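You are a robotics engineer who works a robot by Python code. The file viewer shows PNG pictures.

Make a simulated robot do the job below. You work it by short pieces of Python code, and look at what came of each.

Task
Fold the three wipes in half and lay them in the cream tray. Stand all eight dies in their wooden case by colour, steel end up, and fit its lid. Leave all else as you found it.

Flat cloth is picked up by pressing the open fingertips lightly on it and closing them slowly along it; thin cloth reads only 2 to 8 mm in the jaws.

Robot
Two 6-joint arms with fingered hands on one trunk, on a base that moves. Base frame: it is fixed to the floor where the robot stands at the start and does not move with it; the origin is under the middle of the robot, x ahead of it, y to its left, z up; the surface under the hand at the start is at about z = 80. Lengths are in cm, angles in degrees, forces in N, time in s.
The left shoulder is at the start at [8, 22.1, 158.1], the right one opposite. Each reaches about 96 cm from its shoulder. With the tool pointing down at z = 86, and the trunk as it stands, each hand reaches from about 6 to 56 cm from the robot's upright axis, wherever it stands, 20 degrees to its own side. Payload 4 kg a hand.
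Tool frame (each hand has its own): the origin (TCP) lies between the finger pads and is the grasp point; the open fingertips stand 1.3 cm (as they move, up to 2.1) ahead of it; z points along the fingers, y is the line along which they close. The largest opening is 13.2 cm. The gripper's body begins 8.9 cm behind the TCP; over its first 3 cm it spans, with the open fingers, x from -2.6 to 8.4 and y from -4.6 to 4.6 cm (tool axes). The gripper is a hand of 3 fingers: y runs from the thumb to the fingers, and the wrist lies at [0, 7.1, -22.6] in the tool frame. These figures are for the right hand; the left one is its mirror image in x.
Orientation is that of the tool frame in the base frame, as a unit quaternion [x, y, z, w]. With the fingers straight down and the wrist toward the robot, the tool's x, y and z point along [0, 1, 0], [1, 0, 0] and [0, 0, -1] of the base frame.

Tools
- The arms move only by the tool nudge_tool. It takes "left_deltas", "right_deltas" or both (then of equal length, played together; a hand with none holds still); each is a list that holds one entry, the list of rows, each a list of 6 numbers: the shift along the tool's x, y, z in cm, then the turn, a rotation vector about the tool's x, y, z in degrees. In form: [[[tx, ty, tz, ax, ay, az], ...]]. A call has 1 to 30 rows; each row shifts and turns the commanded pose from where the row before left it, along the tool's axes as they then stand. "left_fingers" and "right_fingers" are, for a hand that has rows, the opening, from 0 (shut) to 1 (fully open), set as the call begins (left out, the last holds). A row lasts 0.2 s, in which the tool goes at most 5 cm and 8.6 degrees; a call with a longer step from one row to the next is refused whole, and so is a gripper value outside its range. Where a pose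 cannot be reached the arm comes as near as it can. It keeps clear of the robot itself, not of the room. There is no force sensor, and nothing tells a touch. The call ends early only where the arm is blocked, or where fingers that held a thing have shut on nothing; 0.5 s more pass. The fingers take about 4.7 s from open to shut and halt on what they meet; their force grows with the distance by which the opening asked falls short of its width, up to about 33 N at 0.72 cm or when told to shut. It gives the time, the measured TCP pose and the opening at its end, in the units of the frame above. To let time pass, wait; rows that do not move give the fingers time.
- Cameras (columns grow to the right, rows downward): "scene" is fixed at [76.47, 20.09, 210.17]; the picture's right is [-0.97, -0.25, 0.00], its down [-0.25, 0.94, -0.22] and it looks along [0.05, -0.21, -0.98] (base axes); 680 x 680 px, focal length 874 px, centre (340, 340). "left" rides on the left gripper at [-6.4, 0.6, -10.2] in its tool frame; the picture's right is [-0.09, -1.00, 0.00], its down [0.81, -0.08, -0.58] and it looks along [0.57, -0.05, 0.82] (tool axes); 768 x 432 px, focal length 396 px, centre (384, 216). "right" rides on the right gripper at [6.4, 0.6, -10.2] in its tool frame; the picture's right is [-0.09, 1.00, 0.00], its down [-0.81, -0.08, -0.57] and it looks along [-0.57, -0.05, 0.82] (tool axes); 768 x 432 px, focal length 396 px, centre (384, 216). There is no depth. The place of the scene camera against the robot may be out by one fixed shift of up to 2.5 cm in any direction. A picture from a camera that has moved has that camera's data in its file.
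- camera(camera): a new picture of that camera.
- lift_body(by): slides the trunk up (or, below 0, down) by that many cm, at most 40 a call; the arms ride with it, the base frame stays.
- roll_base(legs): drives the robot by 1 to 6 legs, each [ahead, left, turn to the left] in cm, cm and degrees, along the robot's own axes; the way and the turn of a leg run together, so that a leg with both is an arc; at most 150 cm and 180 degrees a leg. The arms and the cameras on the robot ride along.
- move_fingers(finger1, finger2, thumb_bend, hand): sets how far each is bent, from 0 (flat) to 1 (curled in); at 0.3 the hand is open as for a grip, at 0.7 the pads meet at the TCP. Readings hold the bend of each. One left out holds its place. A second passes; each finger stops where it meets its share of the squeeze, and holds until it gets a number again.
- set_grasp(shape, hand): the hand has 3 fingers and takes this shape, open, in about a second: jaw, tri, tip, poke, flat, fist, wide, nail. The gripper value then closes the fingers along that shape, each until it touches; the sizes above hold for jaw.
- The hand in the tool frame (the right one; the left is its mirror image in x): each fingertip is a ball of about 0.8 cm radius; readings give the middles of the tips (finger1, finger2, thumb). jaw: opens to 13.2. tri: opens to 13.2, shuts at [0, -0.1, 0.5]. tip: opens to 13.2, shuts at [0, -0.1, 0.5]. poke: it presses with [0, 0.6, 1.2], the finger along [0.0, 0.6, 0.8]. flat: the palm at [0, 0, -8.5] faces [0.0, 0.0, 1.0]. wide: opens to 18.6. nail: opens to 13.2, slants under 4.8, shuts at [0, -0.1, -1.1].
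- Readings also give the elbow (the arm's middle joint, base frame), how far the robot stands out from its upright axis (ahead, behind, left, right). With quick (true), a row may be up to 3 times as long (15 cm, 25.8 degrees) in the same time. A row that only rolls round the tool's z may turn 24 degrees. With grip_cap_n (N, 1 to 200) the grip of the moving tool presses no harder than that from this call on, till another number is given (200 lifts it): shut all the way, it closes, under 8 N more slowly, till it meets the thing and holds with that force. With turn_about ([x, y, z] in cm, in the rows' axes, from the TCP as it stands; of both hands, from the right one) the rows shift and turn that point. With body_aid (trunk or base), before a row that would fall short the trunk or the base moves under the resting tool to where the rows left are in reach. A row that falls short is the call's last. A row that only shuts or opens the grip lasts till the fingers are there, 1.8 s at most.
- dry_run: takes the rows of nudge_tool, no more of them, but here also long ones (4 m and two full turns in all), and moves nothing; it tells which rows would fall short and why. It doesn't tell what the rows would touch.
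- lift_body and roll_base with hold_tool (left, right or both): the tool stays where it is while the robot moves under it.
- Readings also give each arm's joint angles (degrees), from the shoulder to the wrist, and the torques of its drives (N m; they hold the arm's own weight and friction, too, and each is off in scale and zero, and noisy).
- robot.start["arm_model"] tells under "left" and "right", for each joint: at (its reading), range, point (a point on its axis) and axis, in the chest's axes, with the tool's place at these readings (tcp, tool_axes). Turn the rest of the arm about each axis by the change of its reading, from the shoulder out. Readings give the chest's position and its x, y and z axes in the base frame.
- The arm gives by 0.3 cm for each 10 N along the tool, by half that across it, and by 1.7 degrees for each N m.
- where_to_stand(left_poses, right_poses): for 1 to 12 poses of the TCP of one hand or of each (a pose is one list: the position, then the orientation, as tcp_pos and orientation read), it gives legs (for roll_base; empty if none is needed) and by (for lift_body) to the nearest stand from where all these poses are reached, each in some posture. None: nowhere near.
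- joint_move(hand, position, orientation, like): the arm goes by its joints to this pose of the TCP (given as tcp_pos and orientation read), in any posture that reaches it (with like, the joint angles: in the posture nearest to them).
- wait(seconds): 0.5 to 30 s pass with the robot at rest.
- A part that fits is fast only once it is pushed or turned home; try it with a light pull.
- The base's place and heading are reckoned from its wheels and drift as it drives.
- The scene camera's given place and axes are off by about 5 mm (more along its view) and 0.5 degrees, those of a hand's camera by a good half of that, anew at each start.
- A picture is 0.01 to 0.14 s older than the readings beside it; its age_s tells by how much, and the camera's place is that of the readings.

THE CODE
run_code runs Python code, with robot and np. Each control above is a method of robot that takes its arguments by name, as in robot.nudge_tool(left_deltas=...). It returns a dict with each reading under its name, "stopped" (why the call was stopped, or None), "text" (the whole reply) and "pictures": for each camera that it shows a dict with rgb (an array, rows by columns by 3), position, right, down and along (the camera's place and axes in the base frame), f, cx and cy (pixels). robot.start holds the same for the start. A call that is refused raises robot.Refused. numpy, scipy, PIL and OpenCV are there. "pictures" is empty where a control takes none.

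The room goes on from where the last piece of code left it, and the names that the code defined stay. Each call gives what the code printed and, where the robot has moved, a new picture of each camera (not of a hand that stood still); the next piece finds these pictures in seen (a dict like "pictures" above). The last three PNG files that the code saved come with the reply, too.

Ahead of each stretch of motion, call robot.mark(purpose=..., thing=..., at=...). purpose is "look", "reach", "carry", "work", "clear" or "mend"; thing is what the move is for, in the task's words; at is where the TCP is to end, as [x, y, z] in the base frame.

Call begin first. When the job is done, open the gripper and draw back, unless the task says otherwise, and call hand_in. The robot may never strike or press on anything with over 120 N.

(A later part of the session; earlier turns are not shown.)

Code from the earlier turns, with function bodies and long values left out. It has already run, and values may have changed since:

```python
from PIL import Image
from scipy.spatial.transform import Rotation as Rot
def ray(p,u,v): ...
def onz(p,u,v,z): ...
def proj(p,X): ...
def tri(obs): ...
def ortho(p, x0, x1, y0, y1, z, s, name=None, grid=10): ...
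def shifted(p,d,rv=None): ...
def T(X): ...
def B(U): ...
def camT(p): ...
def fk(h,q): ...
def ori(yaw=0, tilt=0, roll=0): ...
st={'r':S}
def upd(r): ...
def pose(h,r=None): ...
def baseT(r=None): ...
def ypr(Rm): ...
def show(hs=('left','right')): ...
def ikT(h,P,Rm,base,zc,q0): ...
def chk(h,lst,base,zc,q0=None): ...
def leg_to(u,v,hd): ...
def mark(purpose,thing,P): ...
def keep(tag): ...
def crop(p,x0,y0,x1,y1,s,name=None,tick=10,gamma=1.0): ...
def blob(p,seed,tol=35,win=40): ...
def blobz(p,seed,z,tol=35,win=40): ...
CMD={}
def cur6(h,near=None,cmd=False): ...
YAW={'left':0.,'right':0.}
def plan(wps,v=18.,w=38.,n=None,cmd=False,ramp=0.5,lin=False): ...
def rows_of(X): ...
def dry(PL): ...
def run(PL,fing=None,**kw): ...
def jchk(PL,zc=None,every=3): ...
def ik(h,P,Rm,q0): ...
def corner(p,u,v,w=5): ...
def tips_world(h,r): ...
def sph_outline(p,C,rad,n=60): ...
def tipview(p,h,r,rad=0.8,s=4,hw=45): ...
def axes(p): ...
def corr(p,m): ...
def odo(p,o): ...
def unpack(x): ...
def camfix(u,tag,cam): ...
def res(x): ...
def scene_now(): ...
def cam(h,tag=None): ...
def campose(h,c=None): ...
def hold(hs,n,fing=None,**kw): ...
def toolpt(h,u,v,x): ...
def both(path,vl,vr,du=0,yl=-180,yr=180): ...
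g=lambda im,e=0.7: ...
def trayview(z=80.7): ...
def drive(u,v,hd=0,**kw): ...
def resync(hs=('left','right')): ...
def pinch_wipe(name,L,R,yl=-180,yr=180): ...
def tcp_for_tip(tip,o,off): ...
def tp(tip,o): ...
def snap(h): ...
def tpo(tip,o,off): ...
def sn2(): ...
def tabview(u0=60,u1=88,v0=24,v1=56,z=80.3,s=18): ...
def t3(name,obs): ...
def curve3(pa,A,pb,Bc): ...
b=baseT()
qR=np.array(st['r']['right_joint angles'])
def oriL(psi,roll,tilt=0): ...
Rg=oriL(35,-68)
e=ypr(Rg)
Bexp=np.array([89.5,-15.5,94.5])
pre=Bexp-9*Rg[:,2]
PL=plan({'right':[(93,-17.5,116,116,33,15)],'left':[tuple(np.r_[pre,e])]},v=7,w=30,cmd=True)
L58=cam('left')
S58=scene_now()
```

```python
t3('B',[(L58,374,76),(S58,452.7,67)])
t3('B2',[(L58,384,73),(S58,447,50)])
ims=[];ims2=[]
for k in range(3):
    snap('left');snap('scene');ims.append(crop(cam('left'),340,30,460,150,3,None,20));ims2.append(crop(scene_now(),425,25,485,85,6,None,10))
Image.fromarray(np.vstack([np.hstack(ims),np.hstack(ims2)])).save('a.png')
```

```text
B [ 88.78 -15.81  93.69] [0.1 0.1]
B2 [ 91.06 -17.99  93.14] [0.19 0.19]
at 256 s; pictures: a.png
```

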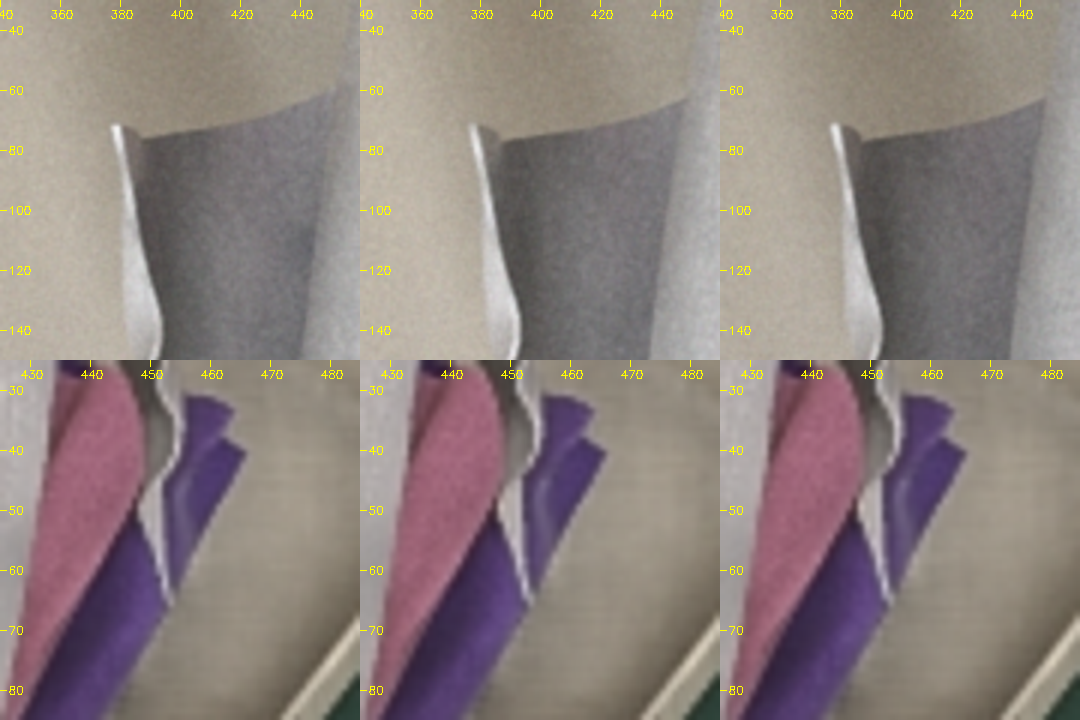

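```python
Bc=t3('B',[(cam('left'),378,71.5),(scene_now(),453.5,66)])
t3('B2',[(cam('left'),387,77),(scene_now(),447.7,50)])
Rg=oriL(43,-68);e=ypr(Rg);e[0]+=360*np.round((-178-e[0])/360)
pin=Bc+np.array([1.75,-1.6,1.55]);tcp=pin-0.45*Rg[:,2];print(pin,tcp,e)
PL=plan({'left':[tuple(np.r_[tcp-4.5*Rg[:,2],e]),tuple(np.r_[tcp,e])]},v=6,w=25,cmd=True)
jchk(PL)
print(robot.dry_run(left_deltas=[rows_of(PL['left'])])['text'])
mark('reach','white wipe',tcp)
run(PL,fing=0.2);show(('left',))
snap('left');snap('scene');keep('p59')
crop(scene_now(),390,0,500,110,8,'a.png',10,0.9)
```

```text
B [ 88.95 -16.03  93.47] [0.06 0.06]
B2 [ 91.02 -17.84  93.36] [0.06 0.06]
[ 90.7  -17.63  95.02] [ 90.41 -17.33  95.19] [-160.74   39.22  -61.08]
left max err 0.00 min [ -20.    4.    0.  105.  -20.  -51. -113.] max [ -6.  11.   0. 120.   9. -46. -86.] step [2. 1. 0. 2. 6. 1. 5.]
every row is in reach
left fingertips at the last pose, as now bent (base frame): [[75.7, -49.1, 93.9], [76.0, -50.0, 96.1], [81.8, -47.0, 95.0]]
t 259.1 base [ 22.06 -14.42   0.51] chest z 128.05 out [73.0, 29.0, 31.0, 32.0]
left [ 90.35 -17.52  95.2 ] yaw/tilt/roll [-160.74   38.97  -61.31] w 2.74 q [-20.4, 11.2, 0.0, 105.2, -20.1, -45.3, -85.7] 
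    tips [[-1.19, 2.06, 0.54], [1.2, 2.11, 0.55], [-0.07, -2.19, 0.39]] bend [0.62, 0.62, 0.62] tq [0.9, 16.83, 0.23, 4.52, -0.03, 0.68, 0.14]
at 260 s; pictures: scene, left, a.png
```

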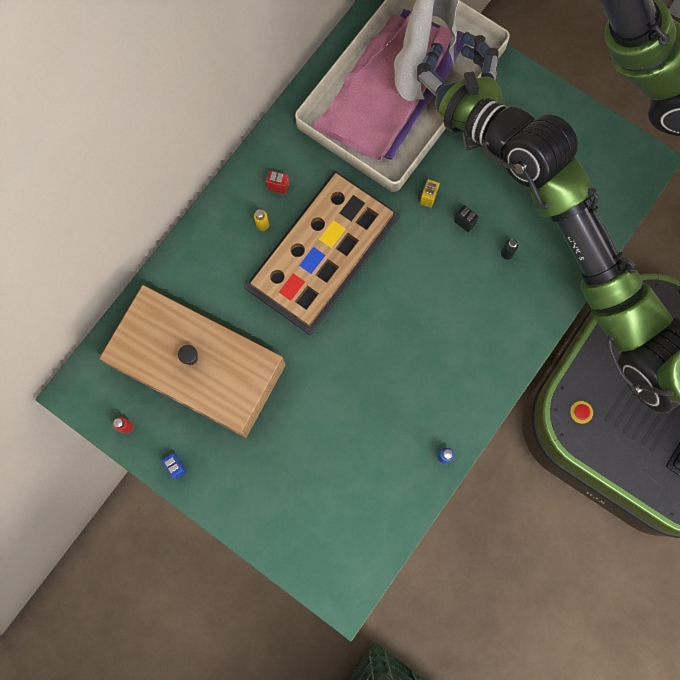

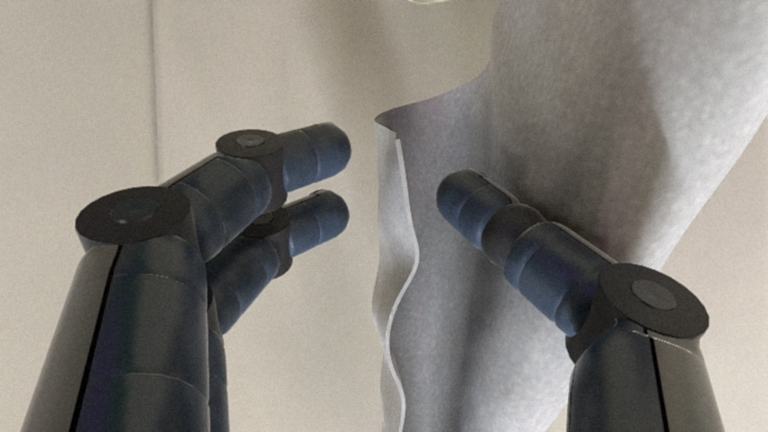

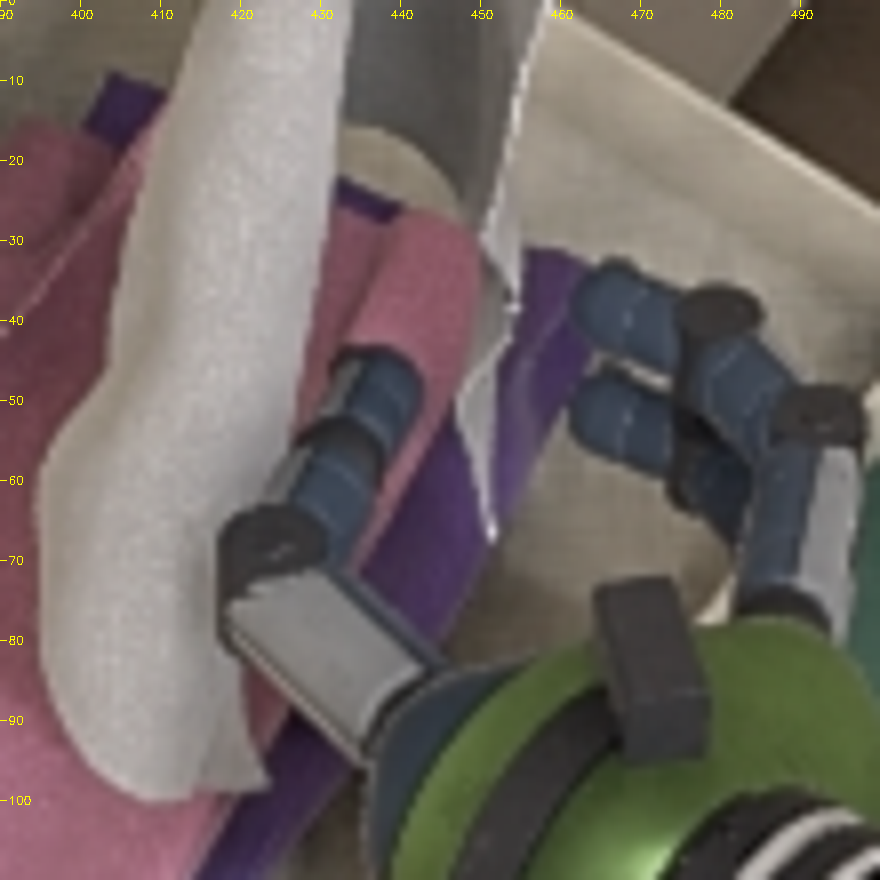

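```python
hold(('left',),7,fing=0.0,grip_cap_n=10);show(('left',))
snap('left');keep('p60')
pL=CMD['left'][0];pR=CMD['right'][0]
m0=(pL+pR)/2;d0=pR-pL;L0=np.linalg.norm(d0);print(m0,d0,L0)
m1=np.array([96,-15.6,108.0]);d1=np.array([0,-20.2,0.])
eL0=cur6('left',YAW['left'],True)[3:];eR0=cur6('right',YAW['right'],True)[3:]
eL1=np.array([-178,22,-5]);eR1=np.array([80,28,15])
WL=[];WR=[]
for t in (0.25,0.5,0.75,1.0):
    d=(1-t)*d0/L0+t*d1/20.2;d=d/np.linalg.norm(d)*(20.2-0.8*np.sin(np.pi*t));m=m0+(m1-m0)*min(1,t*1.3)
    WL.append(tuple(np.r_[m-d/2,eL0+(eL1-eL0)*t]));WR.append(tuple(np.r_[m+d/2,eR0+(eR1-eR0)*t]))
PL=plan({'left':WL,'right':WR},v=7,w=28,cmd=True);jchk(PL);print(np.round(WL,1),np.round(WR,1),len(PL['left']))
print(np.round(np.linalg.norm(PL['left'][:,:3]-PL['right'][:,:3],axis=1),1))
print(robot.dry_run(right_deltas=[rows_of(PL['right'])],left_deltas=[rows_of(PL['left'])])['text'])
```

```text
t 263.5 base [ 22.06 -14.42   0.51] chest z 128.05 out [73.0, 29.0, 31.0, 31.0]
left [ 90.37 -17.55  95.22] yaw/tilt/roll [-160.88   39.04  -61.27] w 0.0 q [-20.4, 11.2, 0.0, 105.1, -20.2, -45.3, -85.6] 
    tips [[-1.19, 0.55, 0.56], [1.27, 0.34, 0.63], [-0.09, -0.73, 0.51]] bend [0.71, 0.71, 0.7] tq [1.43, 16.61, 0.03, 4.58, 0.1, 0.61, 0.09]
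[ 91.71 -17.41 105.59] [ 2.59 -0.17 20.81] 20.975650246387314
left max err 0.00 min [ -20.   11.    0.   99.  -20.  -79. -166.] max [-11.  41.   0. 107.  -6. -46. -86.] step [1. 3. 0. 1. 2. 3. 8.]
right max err 2.73 min [ -23.   47.    0.   89.  -44. -115. -105.] max [ -12.   52.    0.   99.  -33. -109.  -78.] step [1. 1. 0. 1. 1. 1. 3.]
[[  92.   -13.7   97.2 -165.1   34.9  -47.1]
 [  93.7   -9.3  100.4 -169.4   30.6  -33. ]
 [  95.5   -6.3  104.9 -173.7   26.3  -19. ]
 [  96.    -5.5  108.  -178.    22.    -5. ]] [[ 94.2 -20.  115.6 107.   31.8  15. ]
 [ 95.3 -23.1 113.9  98.   30.5  15. ]
 [ 96.3 -25.  111.   89.   29.3  15. ]
 [ 96.  -25.7 108.   80.   28.   15. ]] 18
[21.  20.9 20.6 20.1 19.8 19.5 19.4 19.4 19.4 19.4 19.4 19.5 19.6 19.7 19.8 20.  20.1 20.2]
right hand would fall short: row 9, 11, 13, 14, 15 (row 9: joint 5 at its end (1 is at the shoulder); short by 0.8 cm and 3.0 degrees; the last pose is in reach with the trunk moved by 10.0 cm; with body_aid the robot looks for a place from which the rows are in reach)
left fingertips at the last pose, as now bent (base frame): [[88.1, -37.6, 107.2], [87.5, -39.9, 107.5], [88.8, -39.1, 107.8]]
right fingertips at the last pose, as now bent (base frame): [[80.5, -56.7, 107.4], [82.5, -57.7, 108.5], [81.0, -58.0, 107.8]]
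at 264 s; pictures: scene, left
```

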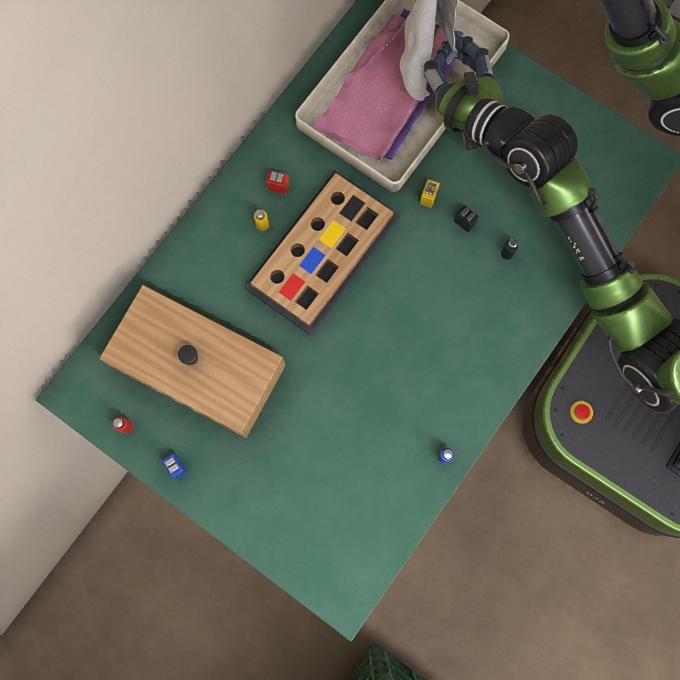

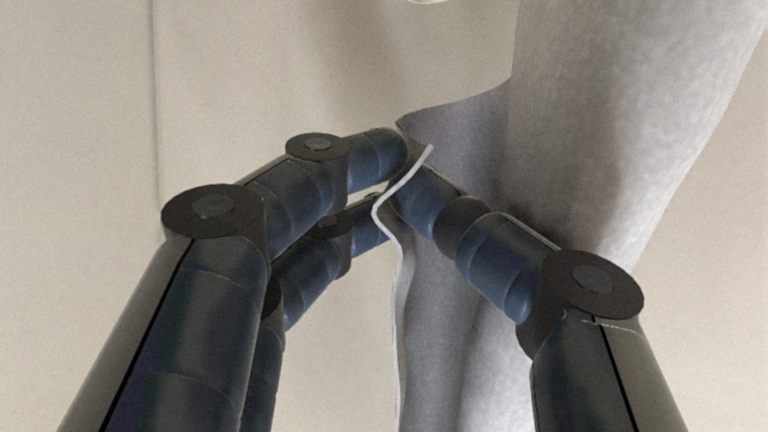

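```python
m1=np.array([99,-15.6,108.0]);eR1=np.array([92,32,15])
WL=[];WR=[]
for t in (0.25,0.5,0.75,1.0):
    d=(1-t)*d0/L0+t*d1/20.2;d=d/np.linalg.norm(d)*(20.2-0.8*np.sin(np.pi*t));m=m0+(m1-m0)*np.array([t,1,min(1,t*1.3)])*np.array([1,t,1])
    WL.append(tuple(np.r_[m-d/2,eL0+(eL1-eL0)*t]));WR.append(tuple(np.r_[m+d/2,eR0+(eR1-eR0)*t]))
PL=plan({'left':WL,'right':WR},v=7,w=28,cmd=True);jchk(PL)
tx=robot.dry_run(right_deltas=[rows_of(PL['right'])],left_deltas=[rows_of(PL['left'])])['text'];print(tx)
if 'every row' in tx:
    mark('work','white wipe',m1)
    run(PL);show()
    snap('left');snap('right');snap('scene');keep('p61')
    crop(scene_now(),300,0,520,190,5,'a.png',20,0.8)
```

```text
left max err 0.00 min [ -20.   11.    0.   92.  -20.  -76. -166.] max [-11.  44.   0. 106.  -6. -46. -86.] step [1. 3. 0. 3. 2. 2. 7.]
right max err 0.00 min [ -23.   49.    0.   86.  -44. -111. -105.] max [ -12.   51.    0.   99.  -35. -109.  -83.] step [1. 0. 0. 2. 1. 0. 2.]
every row is in reach
left fingertips at the last pose, as now bent (base frame): [[90.9, -38.6, 107.2], [90.3, -41.0, 107.5], [91.5, -40.1, 107.8]]
right fingertips at the last pose, as now bent (base frame): [[83.2, -57.9, 107.3], [85.2, -58.4, 108.6], [83.8, -59.1, 107.8]]
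t 267.9 base [ 22.06 -14.42   0.51] chest z 128.05 out [81.0, 29.0, 31.0, 31.0]
left [ 98.94  -5.69 107.97] yaw/tilt/roll [-177.77   22.15   -5.11] w 0.0 q [-13.2, 44.3, 0.0, 93.0, -10.6, -75.7, -165.2] 
    tips [[-1.22, 0.33, 0.55], [1.27, 0.34, 0.63], [-0.09, -0.73, 0.51]] bend [0.71, 0.71, 0.7] tq [1.46, 26.36, -0.06, 3.88, 0.04, 0.56, 0.03]
right [ 99.04 -25.78 108.13] yaw/tilt/roll [91.68 32.13 14.69] w 0.0 q [-12.2, 49.5, 0.0, 86.4, -35.2, -110.0, -83.4] 
    tips [[1.24, 0.3, 0.48], [-1.16, 0.66, 0.54], [0.01, -0.5, 0.28]] bend [0.72, 0.7, 0.7] tq [1.14, 20.64, -0.92, 5.05, -0.39, 0.45, 0.02]
at 269 s; pictures: scene, right, left, a.png
```

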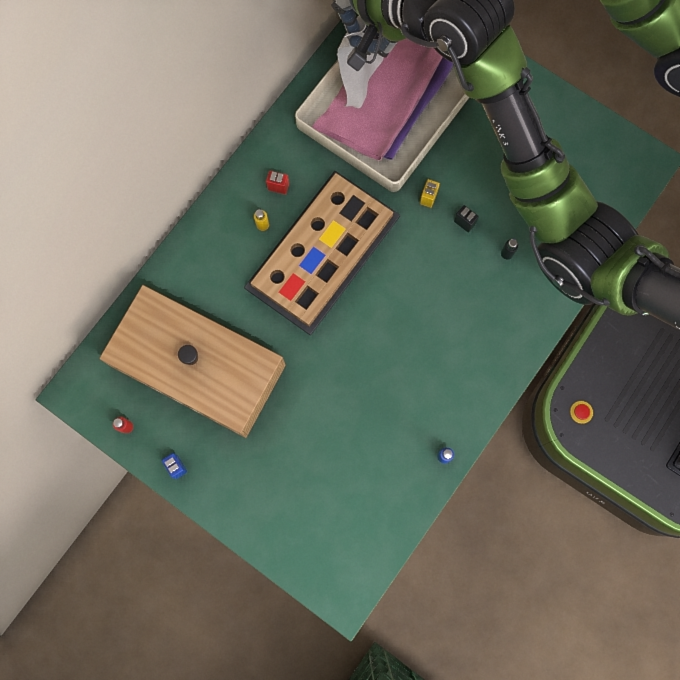

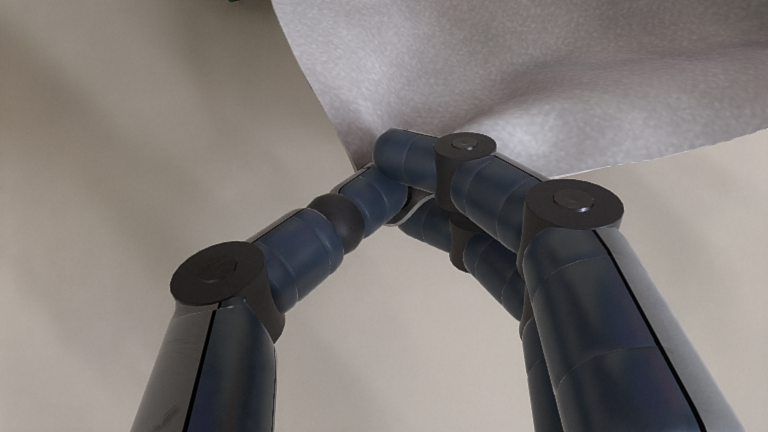

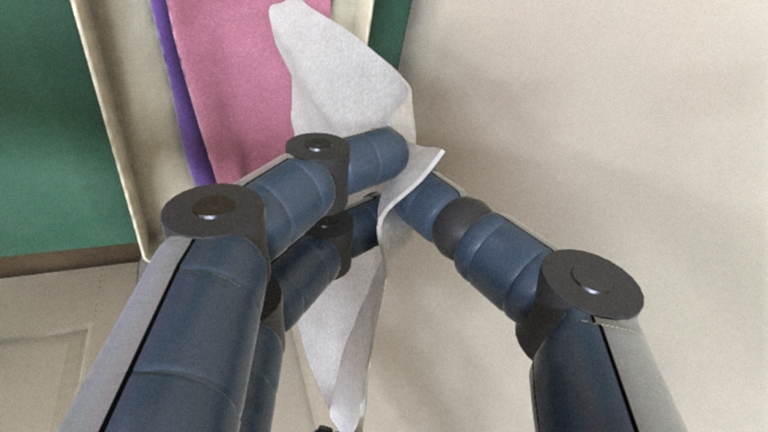

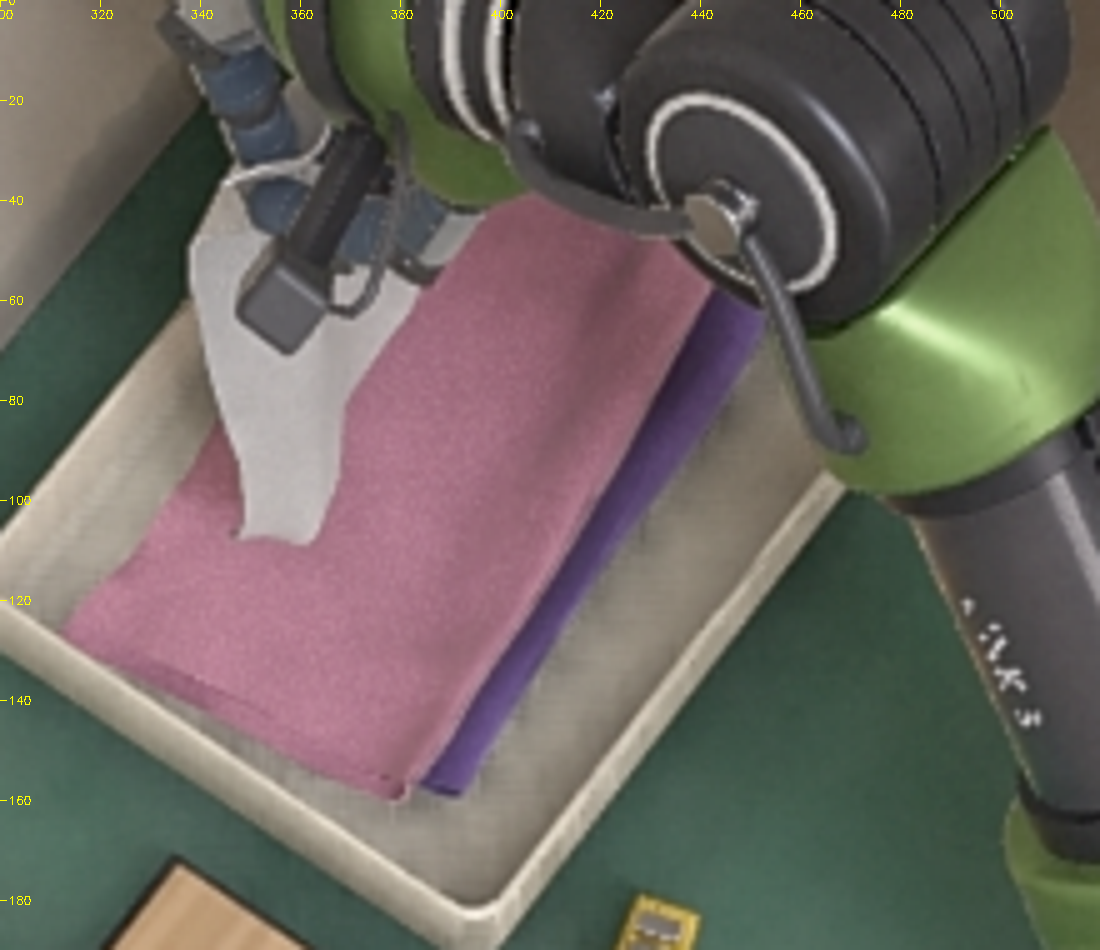

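```python
L61=cam('left');S61=scene_now()
t3('bl',[(L61,271,9),(S61,363,108)])
t3('bl2',[(L61,300,-2),(S61,347,108)])
t3('side bulge',[(L61,411,88),(S61,338,55)])
def two(path): # (u,z,tiltL,tiltR,yawR)
    return {'left':[(u,-5.5,z,-178,tl,-5) for u,z,tl,tr,yr in path],'right':[(u,-25.7,z,yr,tr,12) for u,z,tl,tr,yr in path]}
P1=[(102.8,107.3,16,28,92),(103.2,105,14,26,92),(101.3,103.2,13,25,92),(96,99.6,12,25,92),(91.5,95.8,10,24,92),(89.8,93.8,8,22,92)]
PL=plan(two(P1),v=7,w=25,cmd=True);jchk(PL);print(len(PL['left']))
print(robot.dry_run(right_deltas=[rows_of(PL['right'])],left_deltas=[rows_of(PL['left'])])['text'])
chk('right',[((101,-25.7,85),(92,15,12)),((101,-25.7,85),(92,20,12)),((101,-25.7,85),(100,12,12))],b,128.05,np.array(st['r']['right_joint angles']))
```

```text
bl [99.2  -7.38 82.87] [0.31 0.31]
bl2 [101.73  -6.7   81.29] [0.24 0.24]
side bulge [ 99.51  -2.44 106.28] [0.58 0.58]
left max err 0.00 min [ -14.   29.    0.   74.  -10.  -81. -166.] max [ -11.   53.    0.   99.   -7.  -73. -165.] step [0. 3. 0. 6. 1. 1. 0.]
right max err 0.00 min [ -14.   31.    0.   67.  -36. -111.  -85.] max [ -12.   57.    0.   96.  -34. -104.  -82.] step [0. 3. 0. 6. 1. 2. 1.]
21
every row is in reach
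left fingertips at the last pose, as now bent (base frame): [[82.2, -35.4, 93.1], [81.6, -37.7, 93.3], [82.9, -36.9, 93.4]]
right fingertips at the last pose, as now bent (base frame): [[74.5, -54.6, 93.2], [76.7, -55.1, 94.1], [75.2, -55.8, 93.6]]
right (101, -25.7, 85) (92, 15, 12) err 0.00 [-11.  50.   0.  48. -31. -90. -76.] elbow [ 60. -31. 107.]
right (101, -25.7, 85) (92, 20, 12) err 0.00 [-11.  46.   0.  55. -32. -89. -74.] elbow [ 58. -31. 105.]
right (101, -25.7, 85) (100, 12, 12) err 0.00 [-11.  50.   0.  47. -31. -87. -84.] elbow [ 60. -31. 107.]
at 271 s; pictures: scene
```

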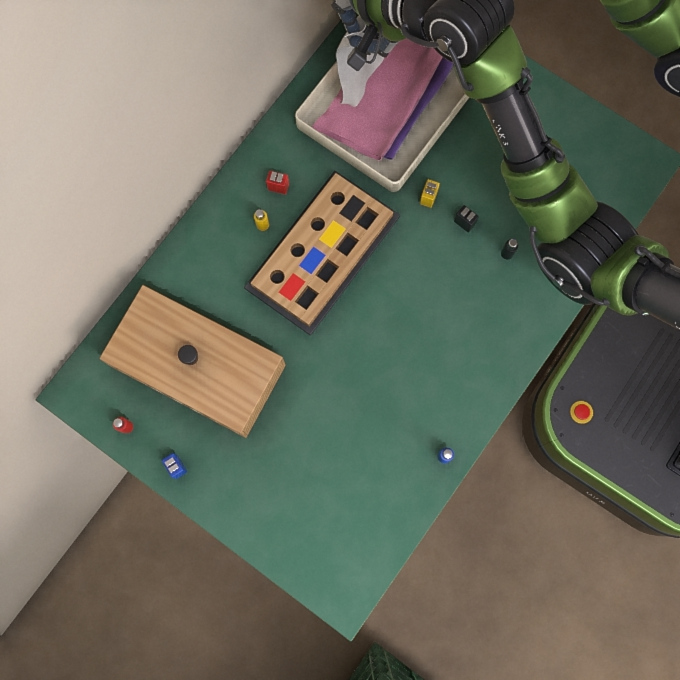

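```python
snap('left');snap('scene');snap('right');keep('p62')
L62=cam('left');S62=scene_now()
crop(L62,240,0,460,180,5,'a.png',10,1.0)
crop(S62,320,30,400,120,10,'b.png',10,1.0)
crop(L62,270,230,420,432,5,'c.png',10,1.0)
```

```text
at 271 s; pictures: a.png, b.png, c.png
```

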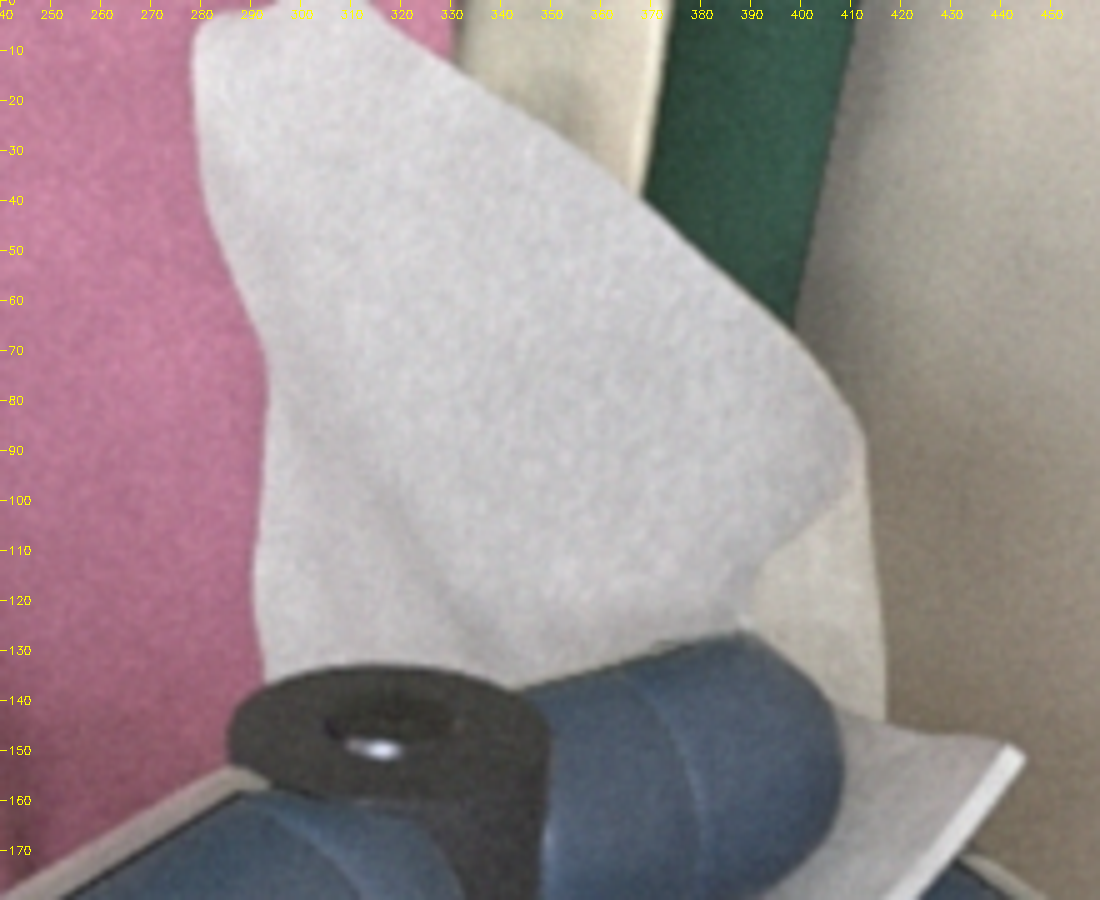

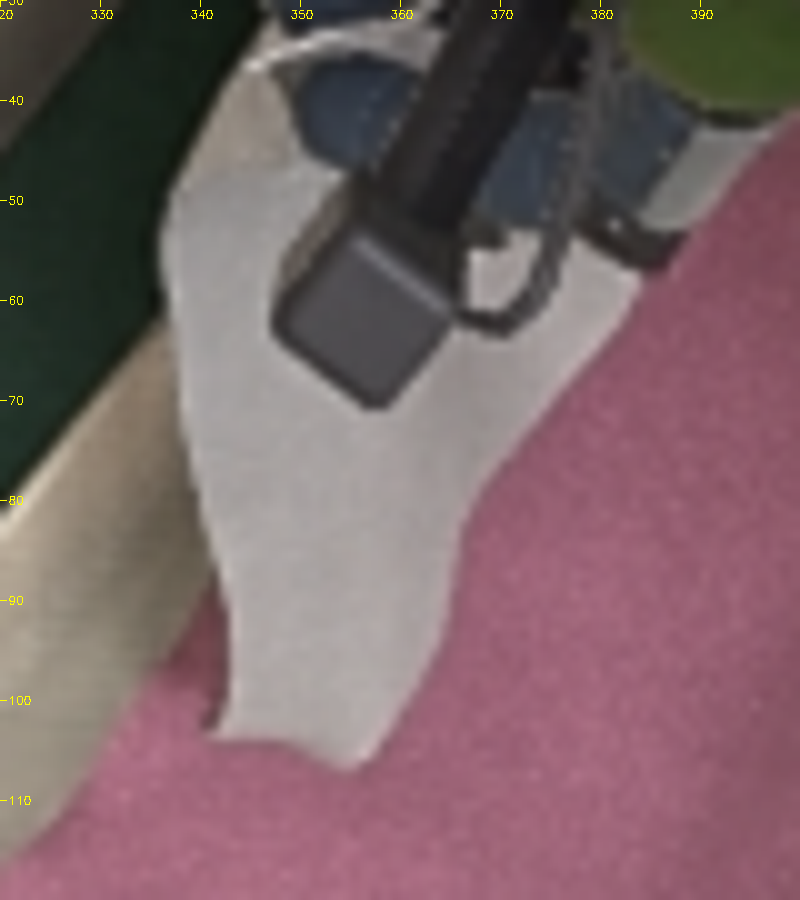

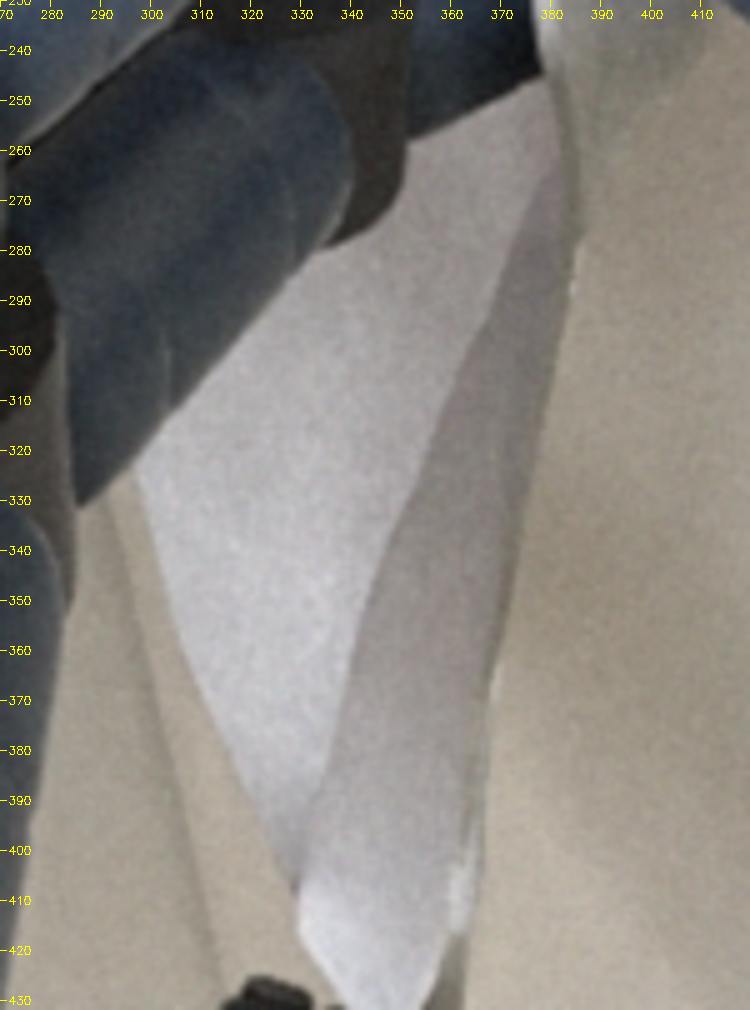

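```python
print(onz(S62,341,103.5,85.5),onz(S62,356,107,85.5))
P1=[(102.2,107.3,16,28,92),(102.7,105,14,26,92),(101.0,103.2,13,25,92),(96,99.6,12,25,92),(91.5,95.8,10,24,92),(89.8,93.8,8,22,92)]
PL=plan(two(P1),v=6.5,w=25,cmd=True)
mark('work','white wipe',(89.8,-15.6,93.8))
run(PL);show()
snap('left');snap('right');snap('scene');keep('p63')
trayview(81.5)
```

```text
[101.44  -5.1   85.5 ] [99.19 -5.95 85.5 ]
t 275.9 base [ 22.06 -14.42   0.51] chest z 128.05 out [72.0, 29.0, 31.0, 31.0]
left [89.73 -5.62 93.82] yaw/tilt/roll [-178.06    7.79   -5.09] w 0.0 q [-13.9, 29.1, 0.0, 99.1, -7.8, -80.8, -164.6] 
    tips [[-1.22, 0.33, 0.55], [1.27, 0.34, 0.63], [-0.09, -0.73, 0.51]] bend [0.71, 0.71, 0.7] tq [1.57, 22.16, 0.02, 3.96, 0.03, 0.34, -0.02]
right [ 89.84 -25.72  93.96] yaw/tilt/roll [91.97 21.87 11.99] w 0.0 q [-14.2, 31.6, 0.0, 96.1, -35.9, -111.3, -85.3] 
    tips [[1.24, 0.3, 0.48], [-1.16, 0.66, 0.54], [0.01, -0.5, 0.28]] bend [0.72, 0.7, 0.7] tq [0.37, 17.05, -0.96, 5.37, -0.51, 0.37, 0.01]
at 276 s; pictures: scene, right, left, a.png
```

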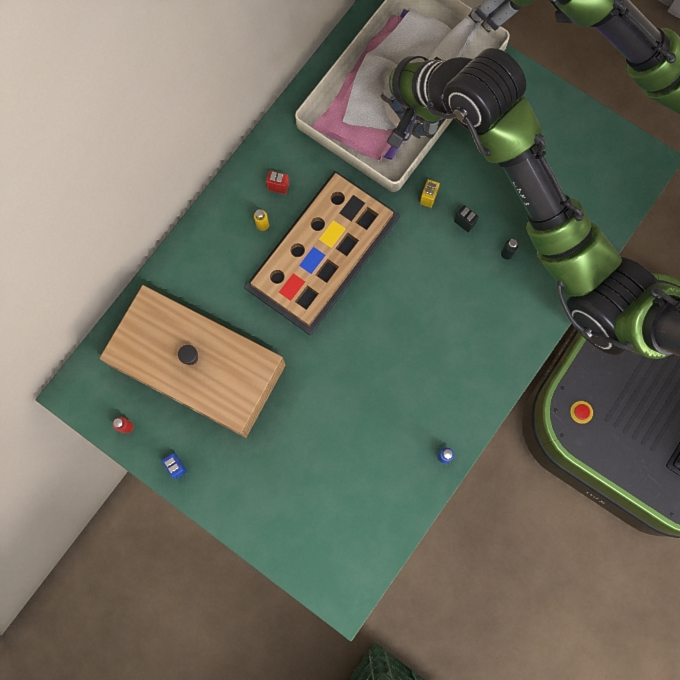

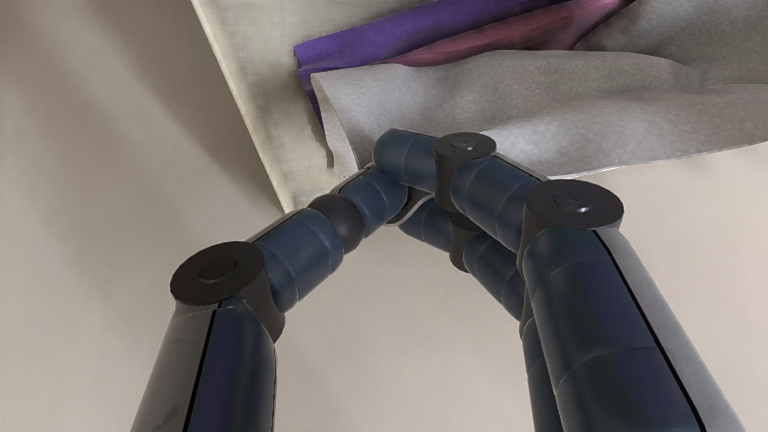

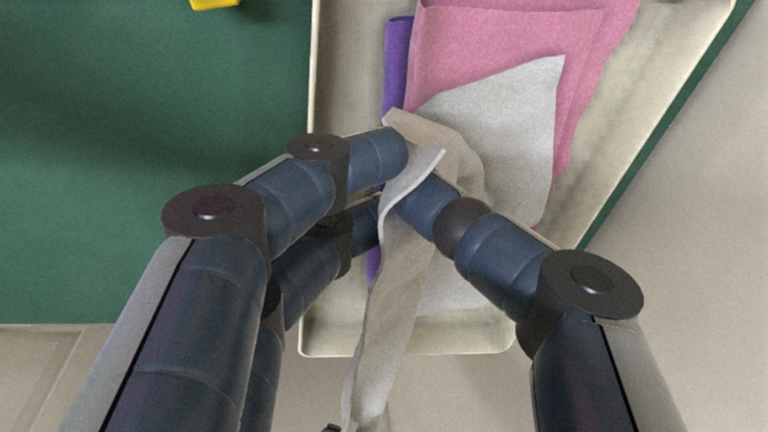

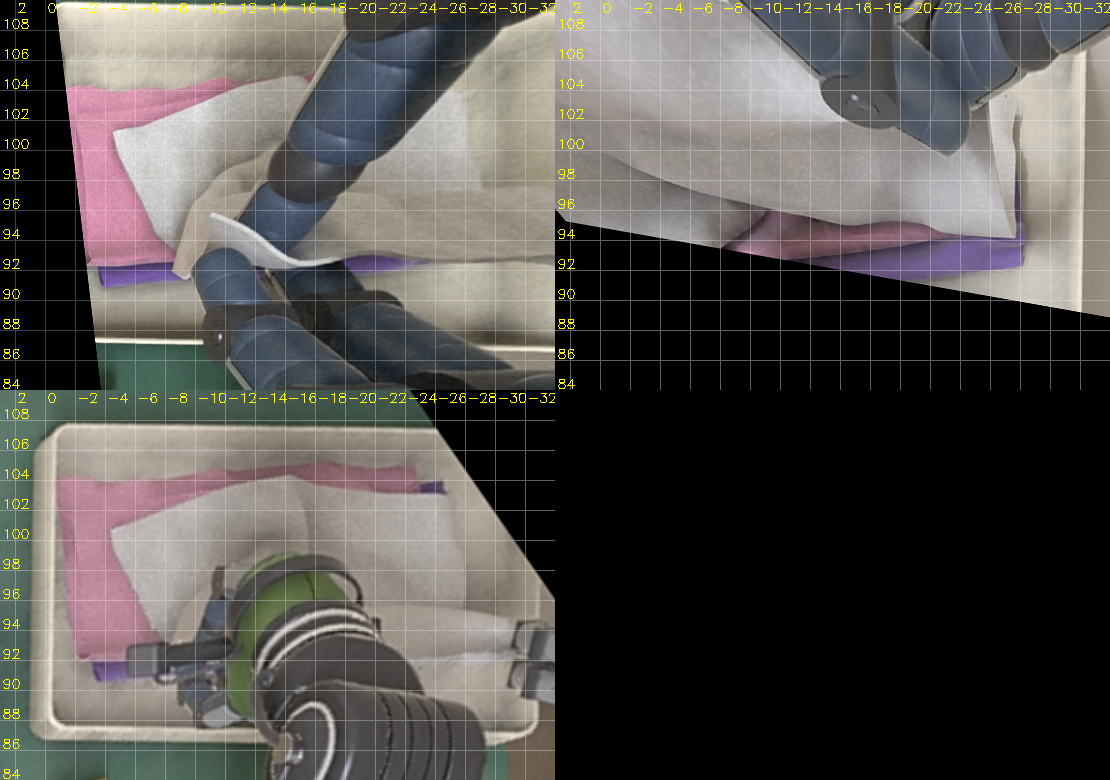

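```python
L63=cam('left');S63=scene_now();R63=cam('right')
crop(L63,340,30,600,340,4,'a.png',20,1.0)
crop(S63,320,0,500,160,6,'b.png',10,0.9)
crop(R63,280,0,768,200,3,'c.png',20,0.8)
t3('ll',[(L63,565,55.5),(S63,344,120)])
```

```text
ll [100.19  -4.1   83.07] [0.02 0.02]
at 276 s; pictures: a.png, b.png, c.png
```

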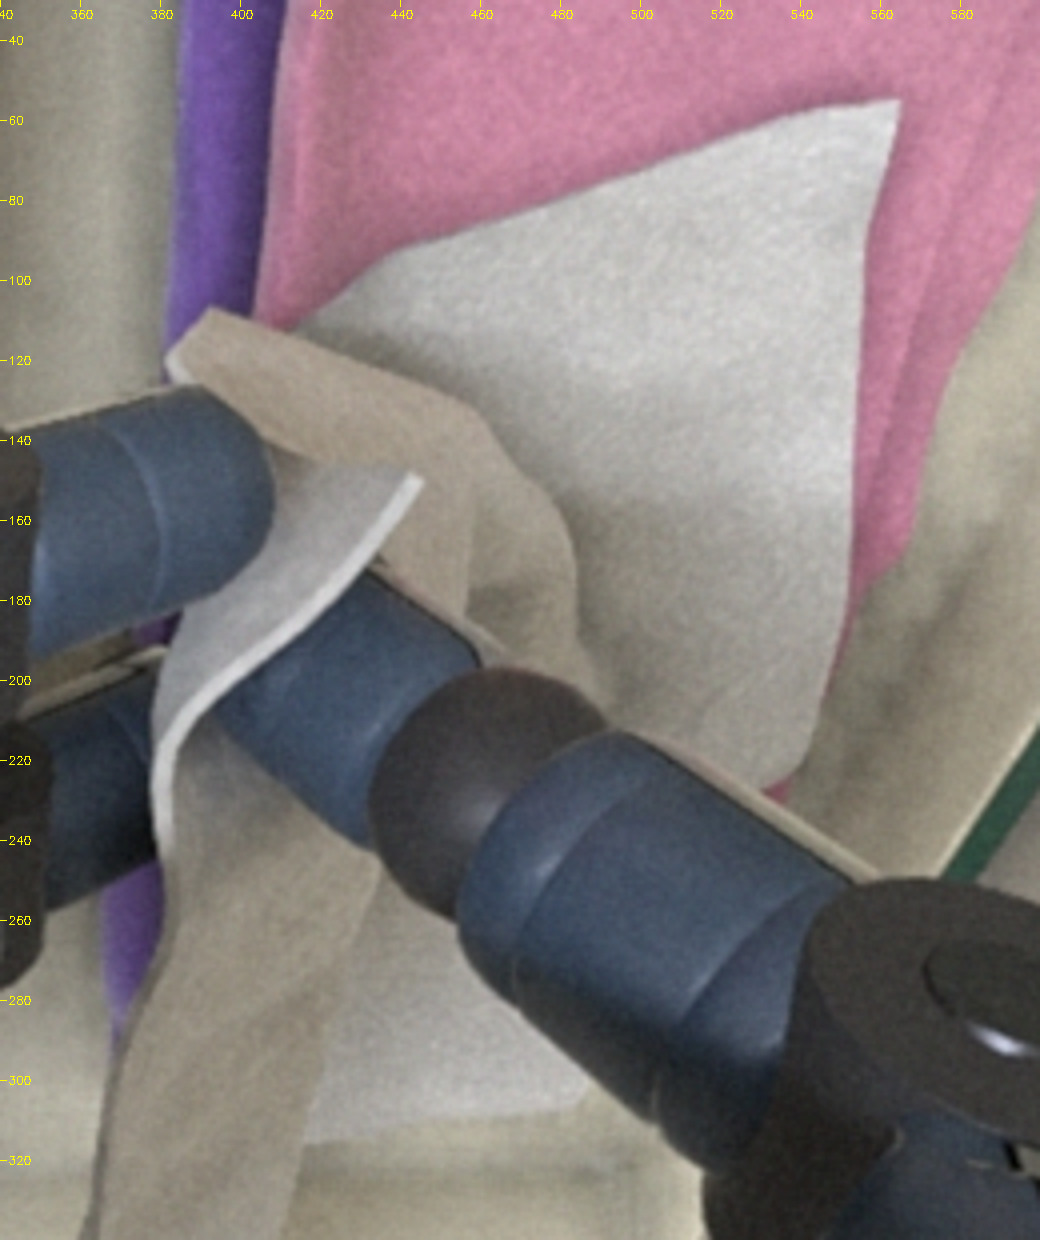

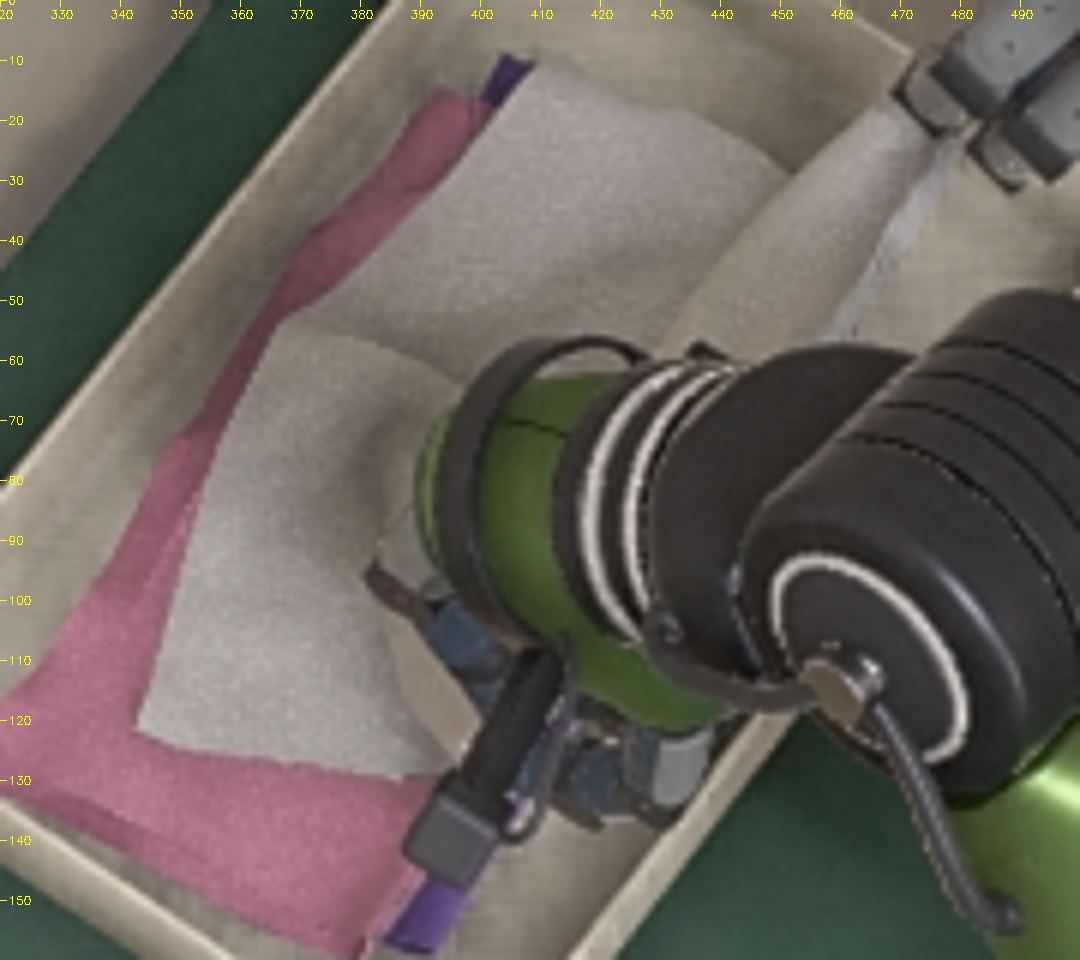

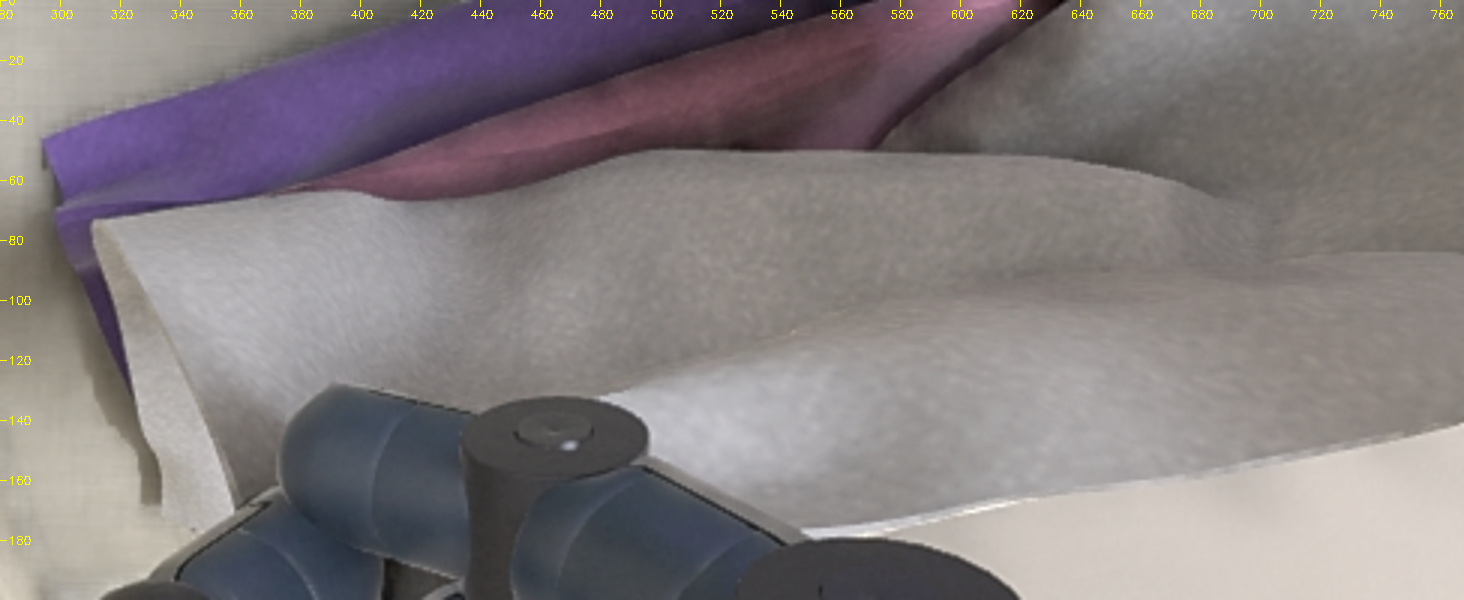

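```python
def two(path,vl=-5.3,vr=-26.0,yl=-160): # (u,z,tiltL,tiltR)
    return {'left':[(u,vl,z,yl,tl,-5) for u,z,tl,tr in path],'right':[(u,vr,z,100,tr,12) for u,z,tl,tr in path]}
PL=plan(two([(89.6,100,12,28),(88.8,106.3,16,33)]),v=7,w=25,cmd=True);jchk(PL)
tx=robot.dry_run(right_deltas=[rows_of(PL['right'])],left_deltas=[rows_of(PL['left'])])['text'];print(tx)
if 'every row' in tx:
    mark('mend','white wipe',(88.8,-15.6,106.3))
    run(PL);show()
    snap('left');snap('right');snap('scene');snap('left');keep('p64')
    crop(scene_now(),330,0,550,190,5,'a.png',20,0.8)
```

```text
left max err 0.00 min [ -17.   29.    0.   99.  -23.  -95. -165.] max [ -14.   37.    0.  109.   -8.  -81. -149.] step [1. 1. 0. 1. 3. 2. 4.]
right max err 0.00 min [ -16.   31.    0.   96.  -43. -113.  -96.] max [ -14.   35.    0.  111.  -36. -109.  -85.] step [0. 1. 0. 2. 1. 1. 2.]
every row is in reach
left fingertips at the last pose, as now bent (base frame): [[81.1, -35.0, 105.4], [81.1, -37.3, 105.9], [82.1, -36.1, 106.0]]
right fingertips at the last pose, as now bent (base frame): [[73.5, -54.8, 105.5], [75.5, -54.9, 106.8], [74.2, -55.8, 106.2]]
t 278.6 base [ 22.05 -14.43   0.51] chest z 128.05 out [71.0, 29.0, 31.0, 31.0]
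left [ 88.72  -5.43 106.31] yaw/tilt/roll [-160.11   15.59   -4.97] w 0.0 q [-17.3, 37.1, 0.0, 108.7, -22.9, -95.2, -151.8] 
    tips [[-1.22, 0.33, 0.55], [1.27, 0.34, 0.63], [-0.09, -0.73, 0.51]] bend [0.71, 0.71, 0.7] tq [1.76, 24.0, -0.06, 3.22, 0.0, 0.34, -0.05]
right [ 88.85 -26.01 106.5 ] yaw/tilt/roll [99.54 32.71 11.69] w 0.0 q [-16.2, 35.4, 0.0, 111.0, -43.0, -113.2, -96.5] 
    tips [[1.24, 0.3, 0.48], [-1.16, 0.66, 0.54], [0.01, -0.5, 0.28]] bend [0.72, 0.7, 0.7] tq [0.83, 16.04, -0.74, 4.38, -0.5, 0.45, -0.06]
at 279 s; pictures: scene, right, left, a.png
```

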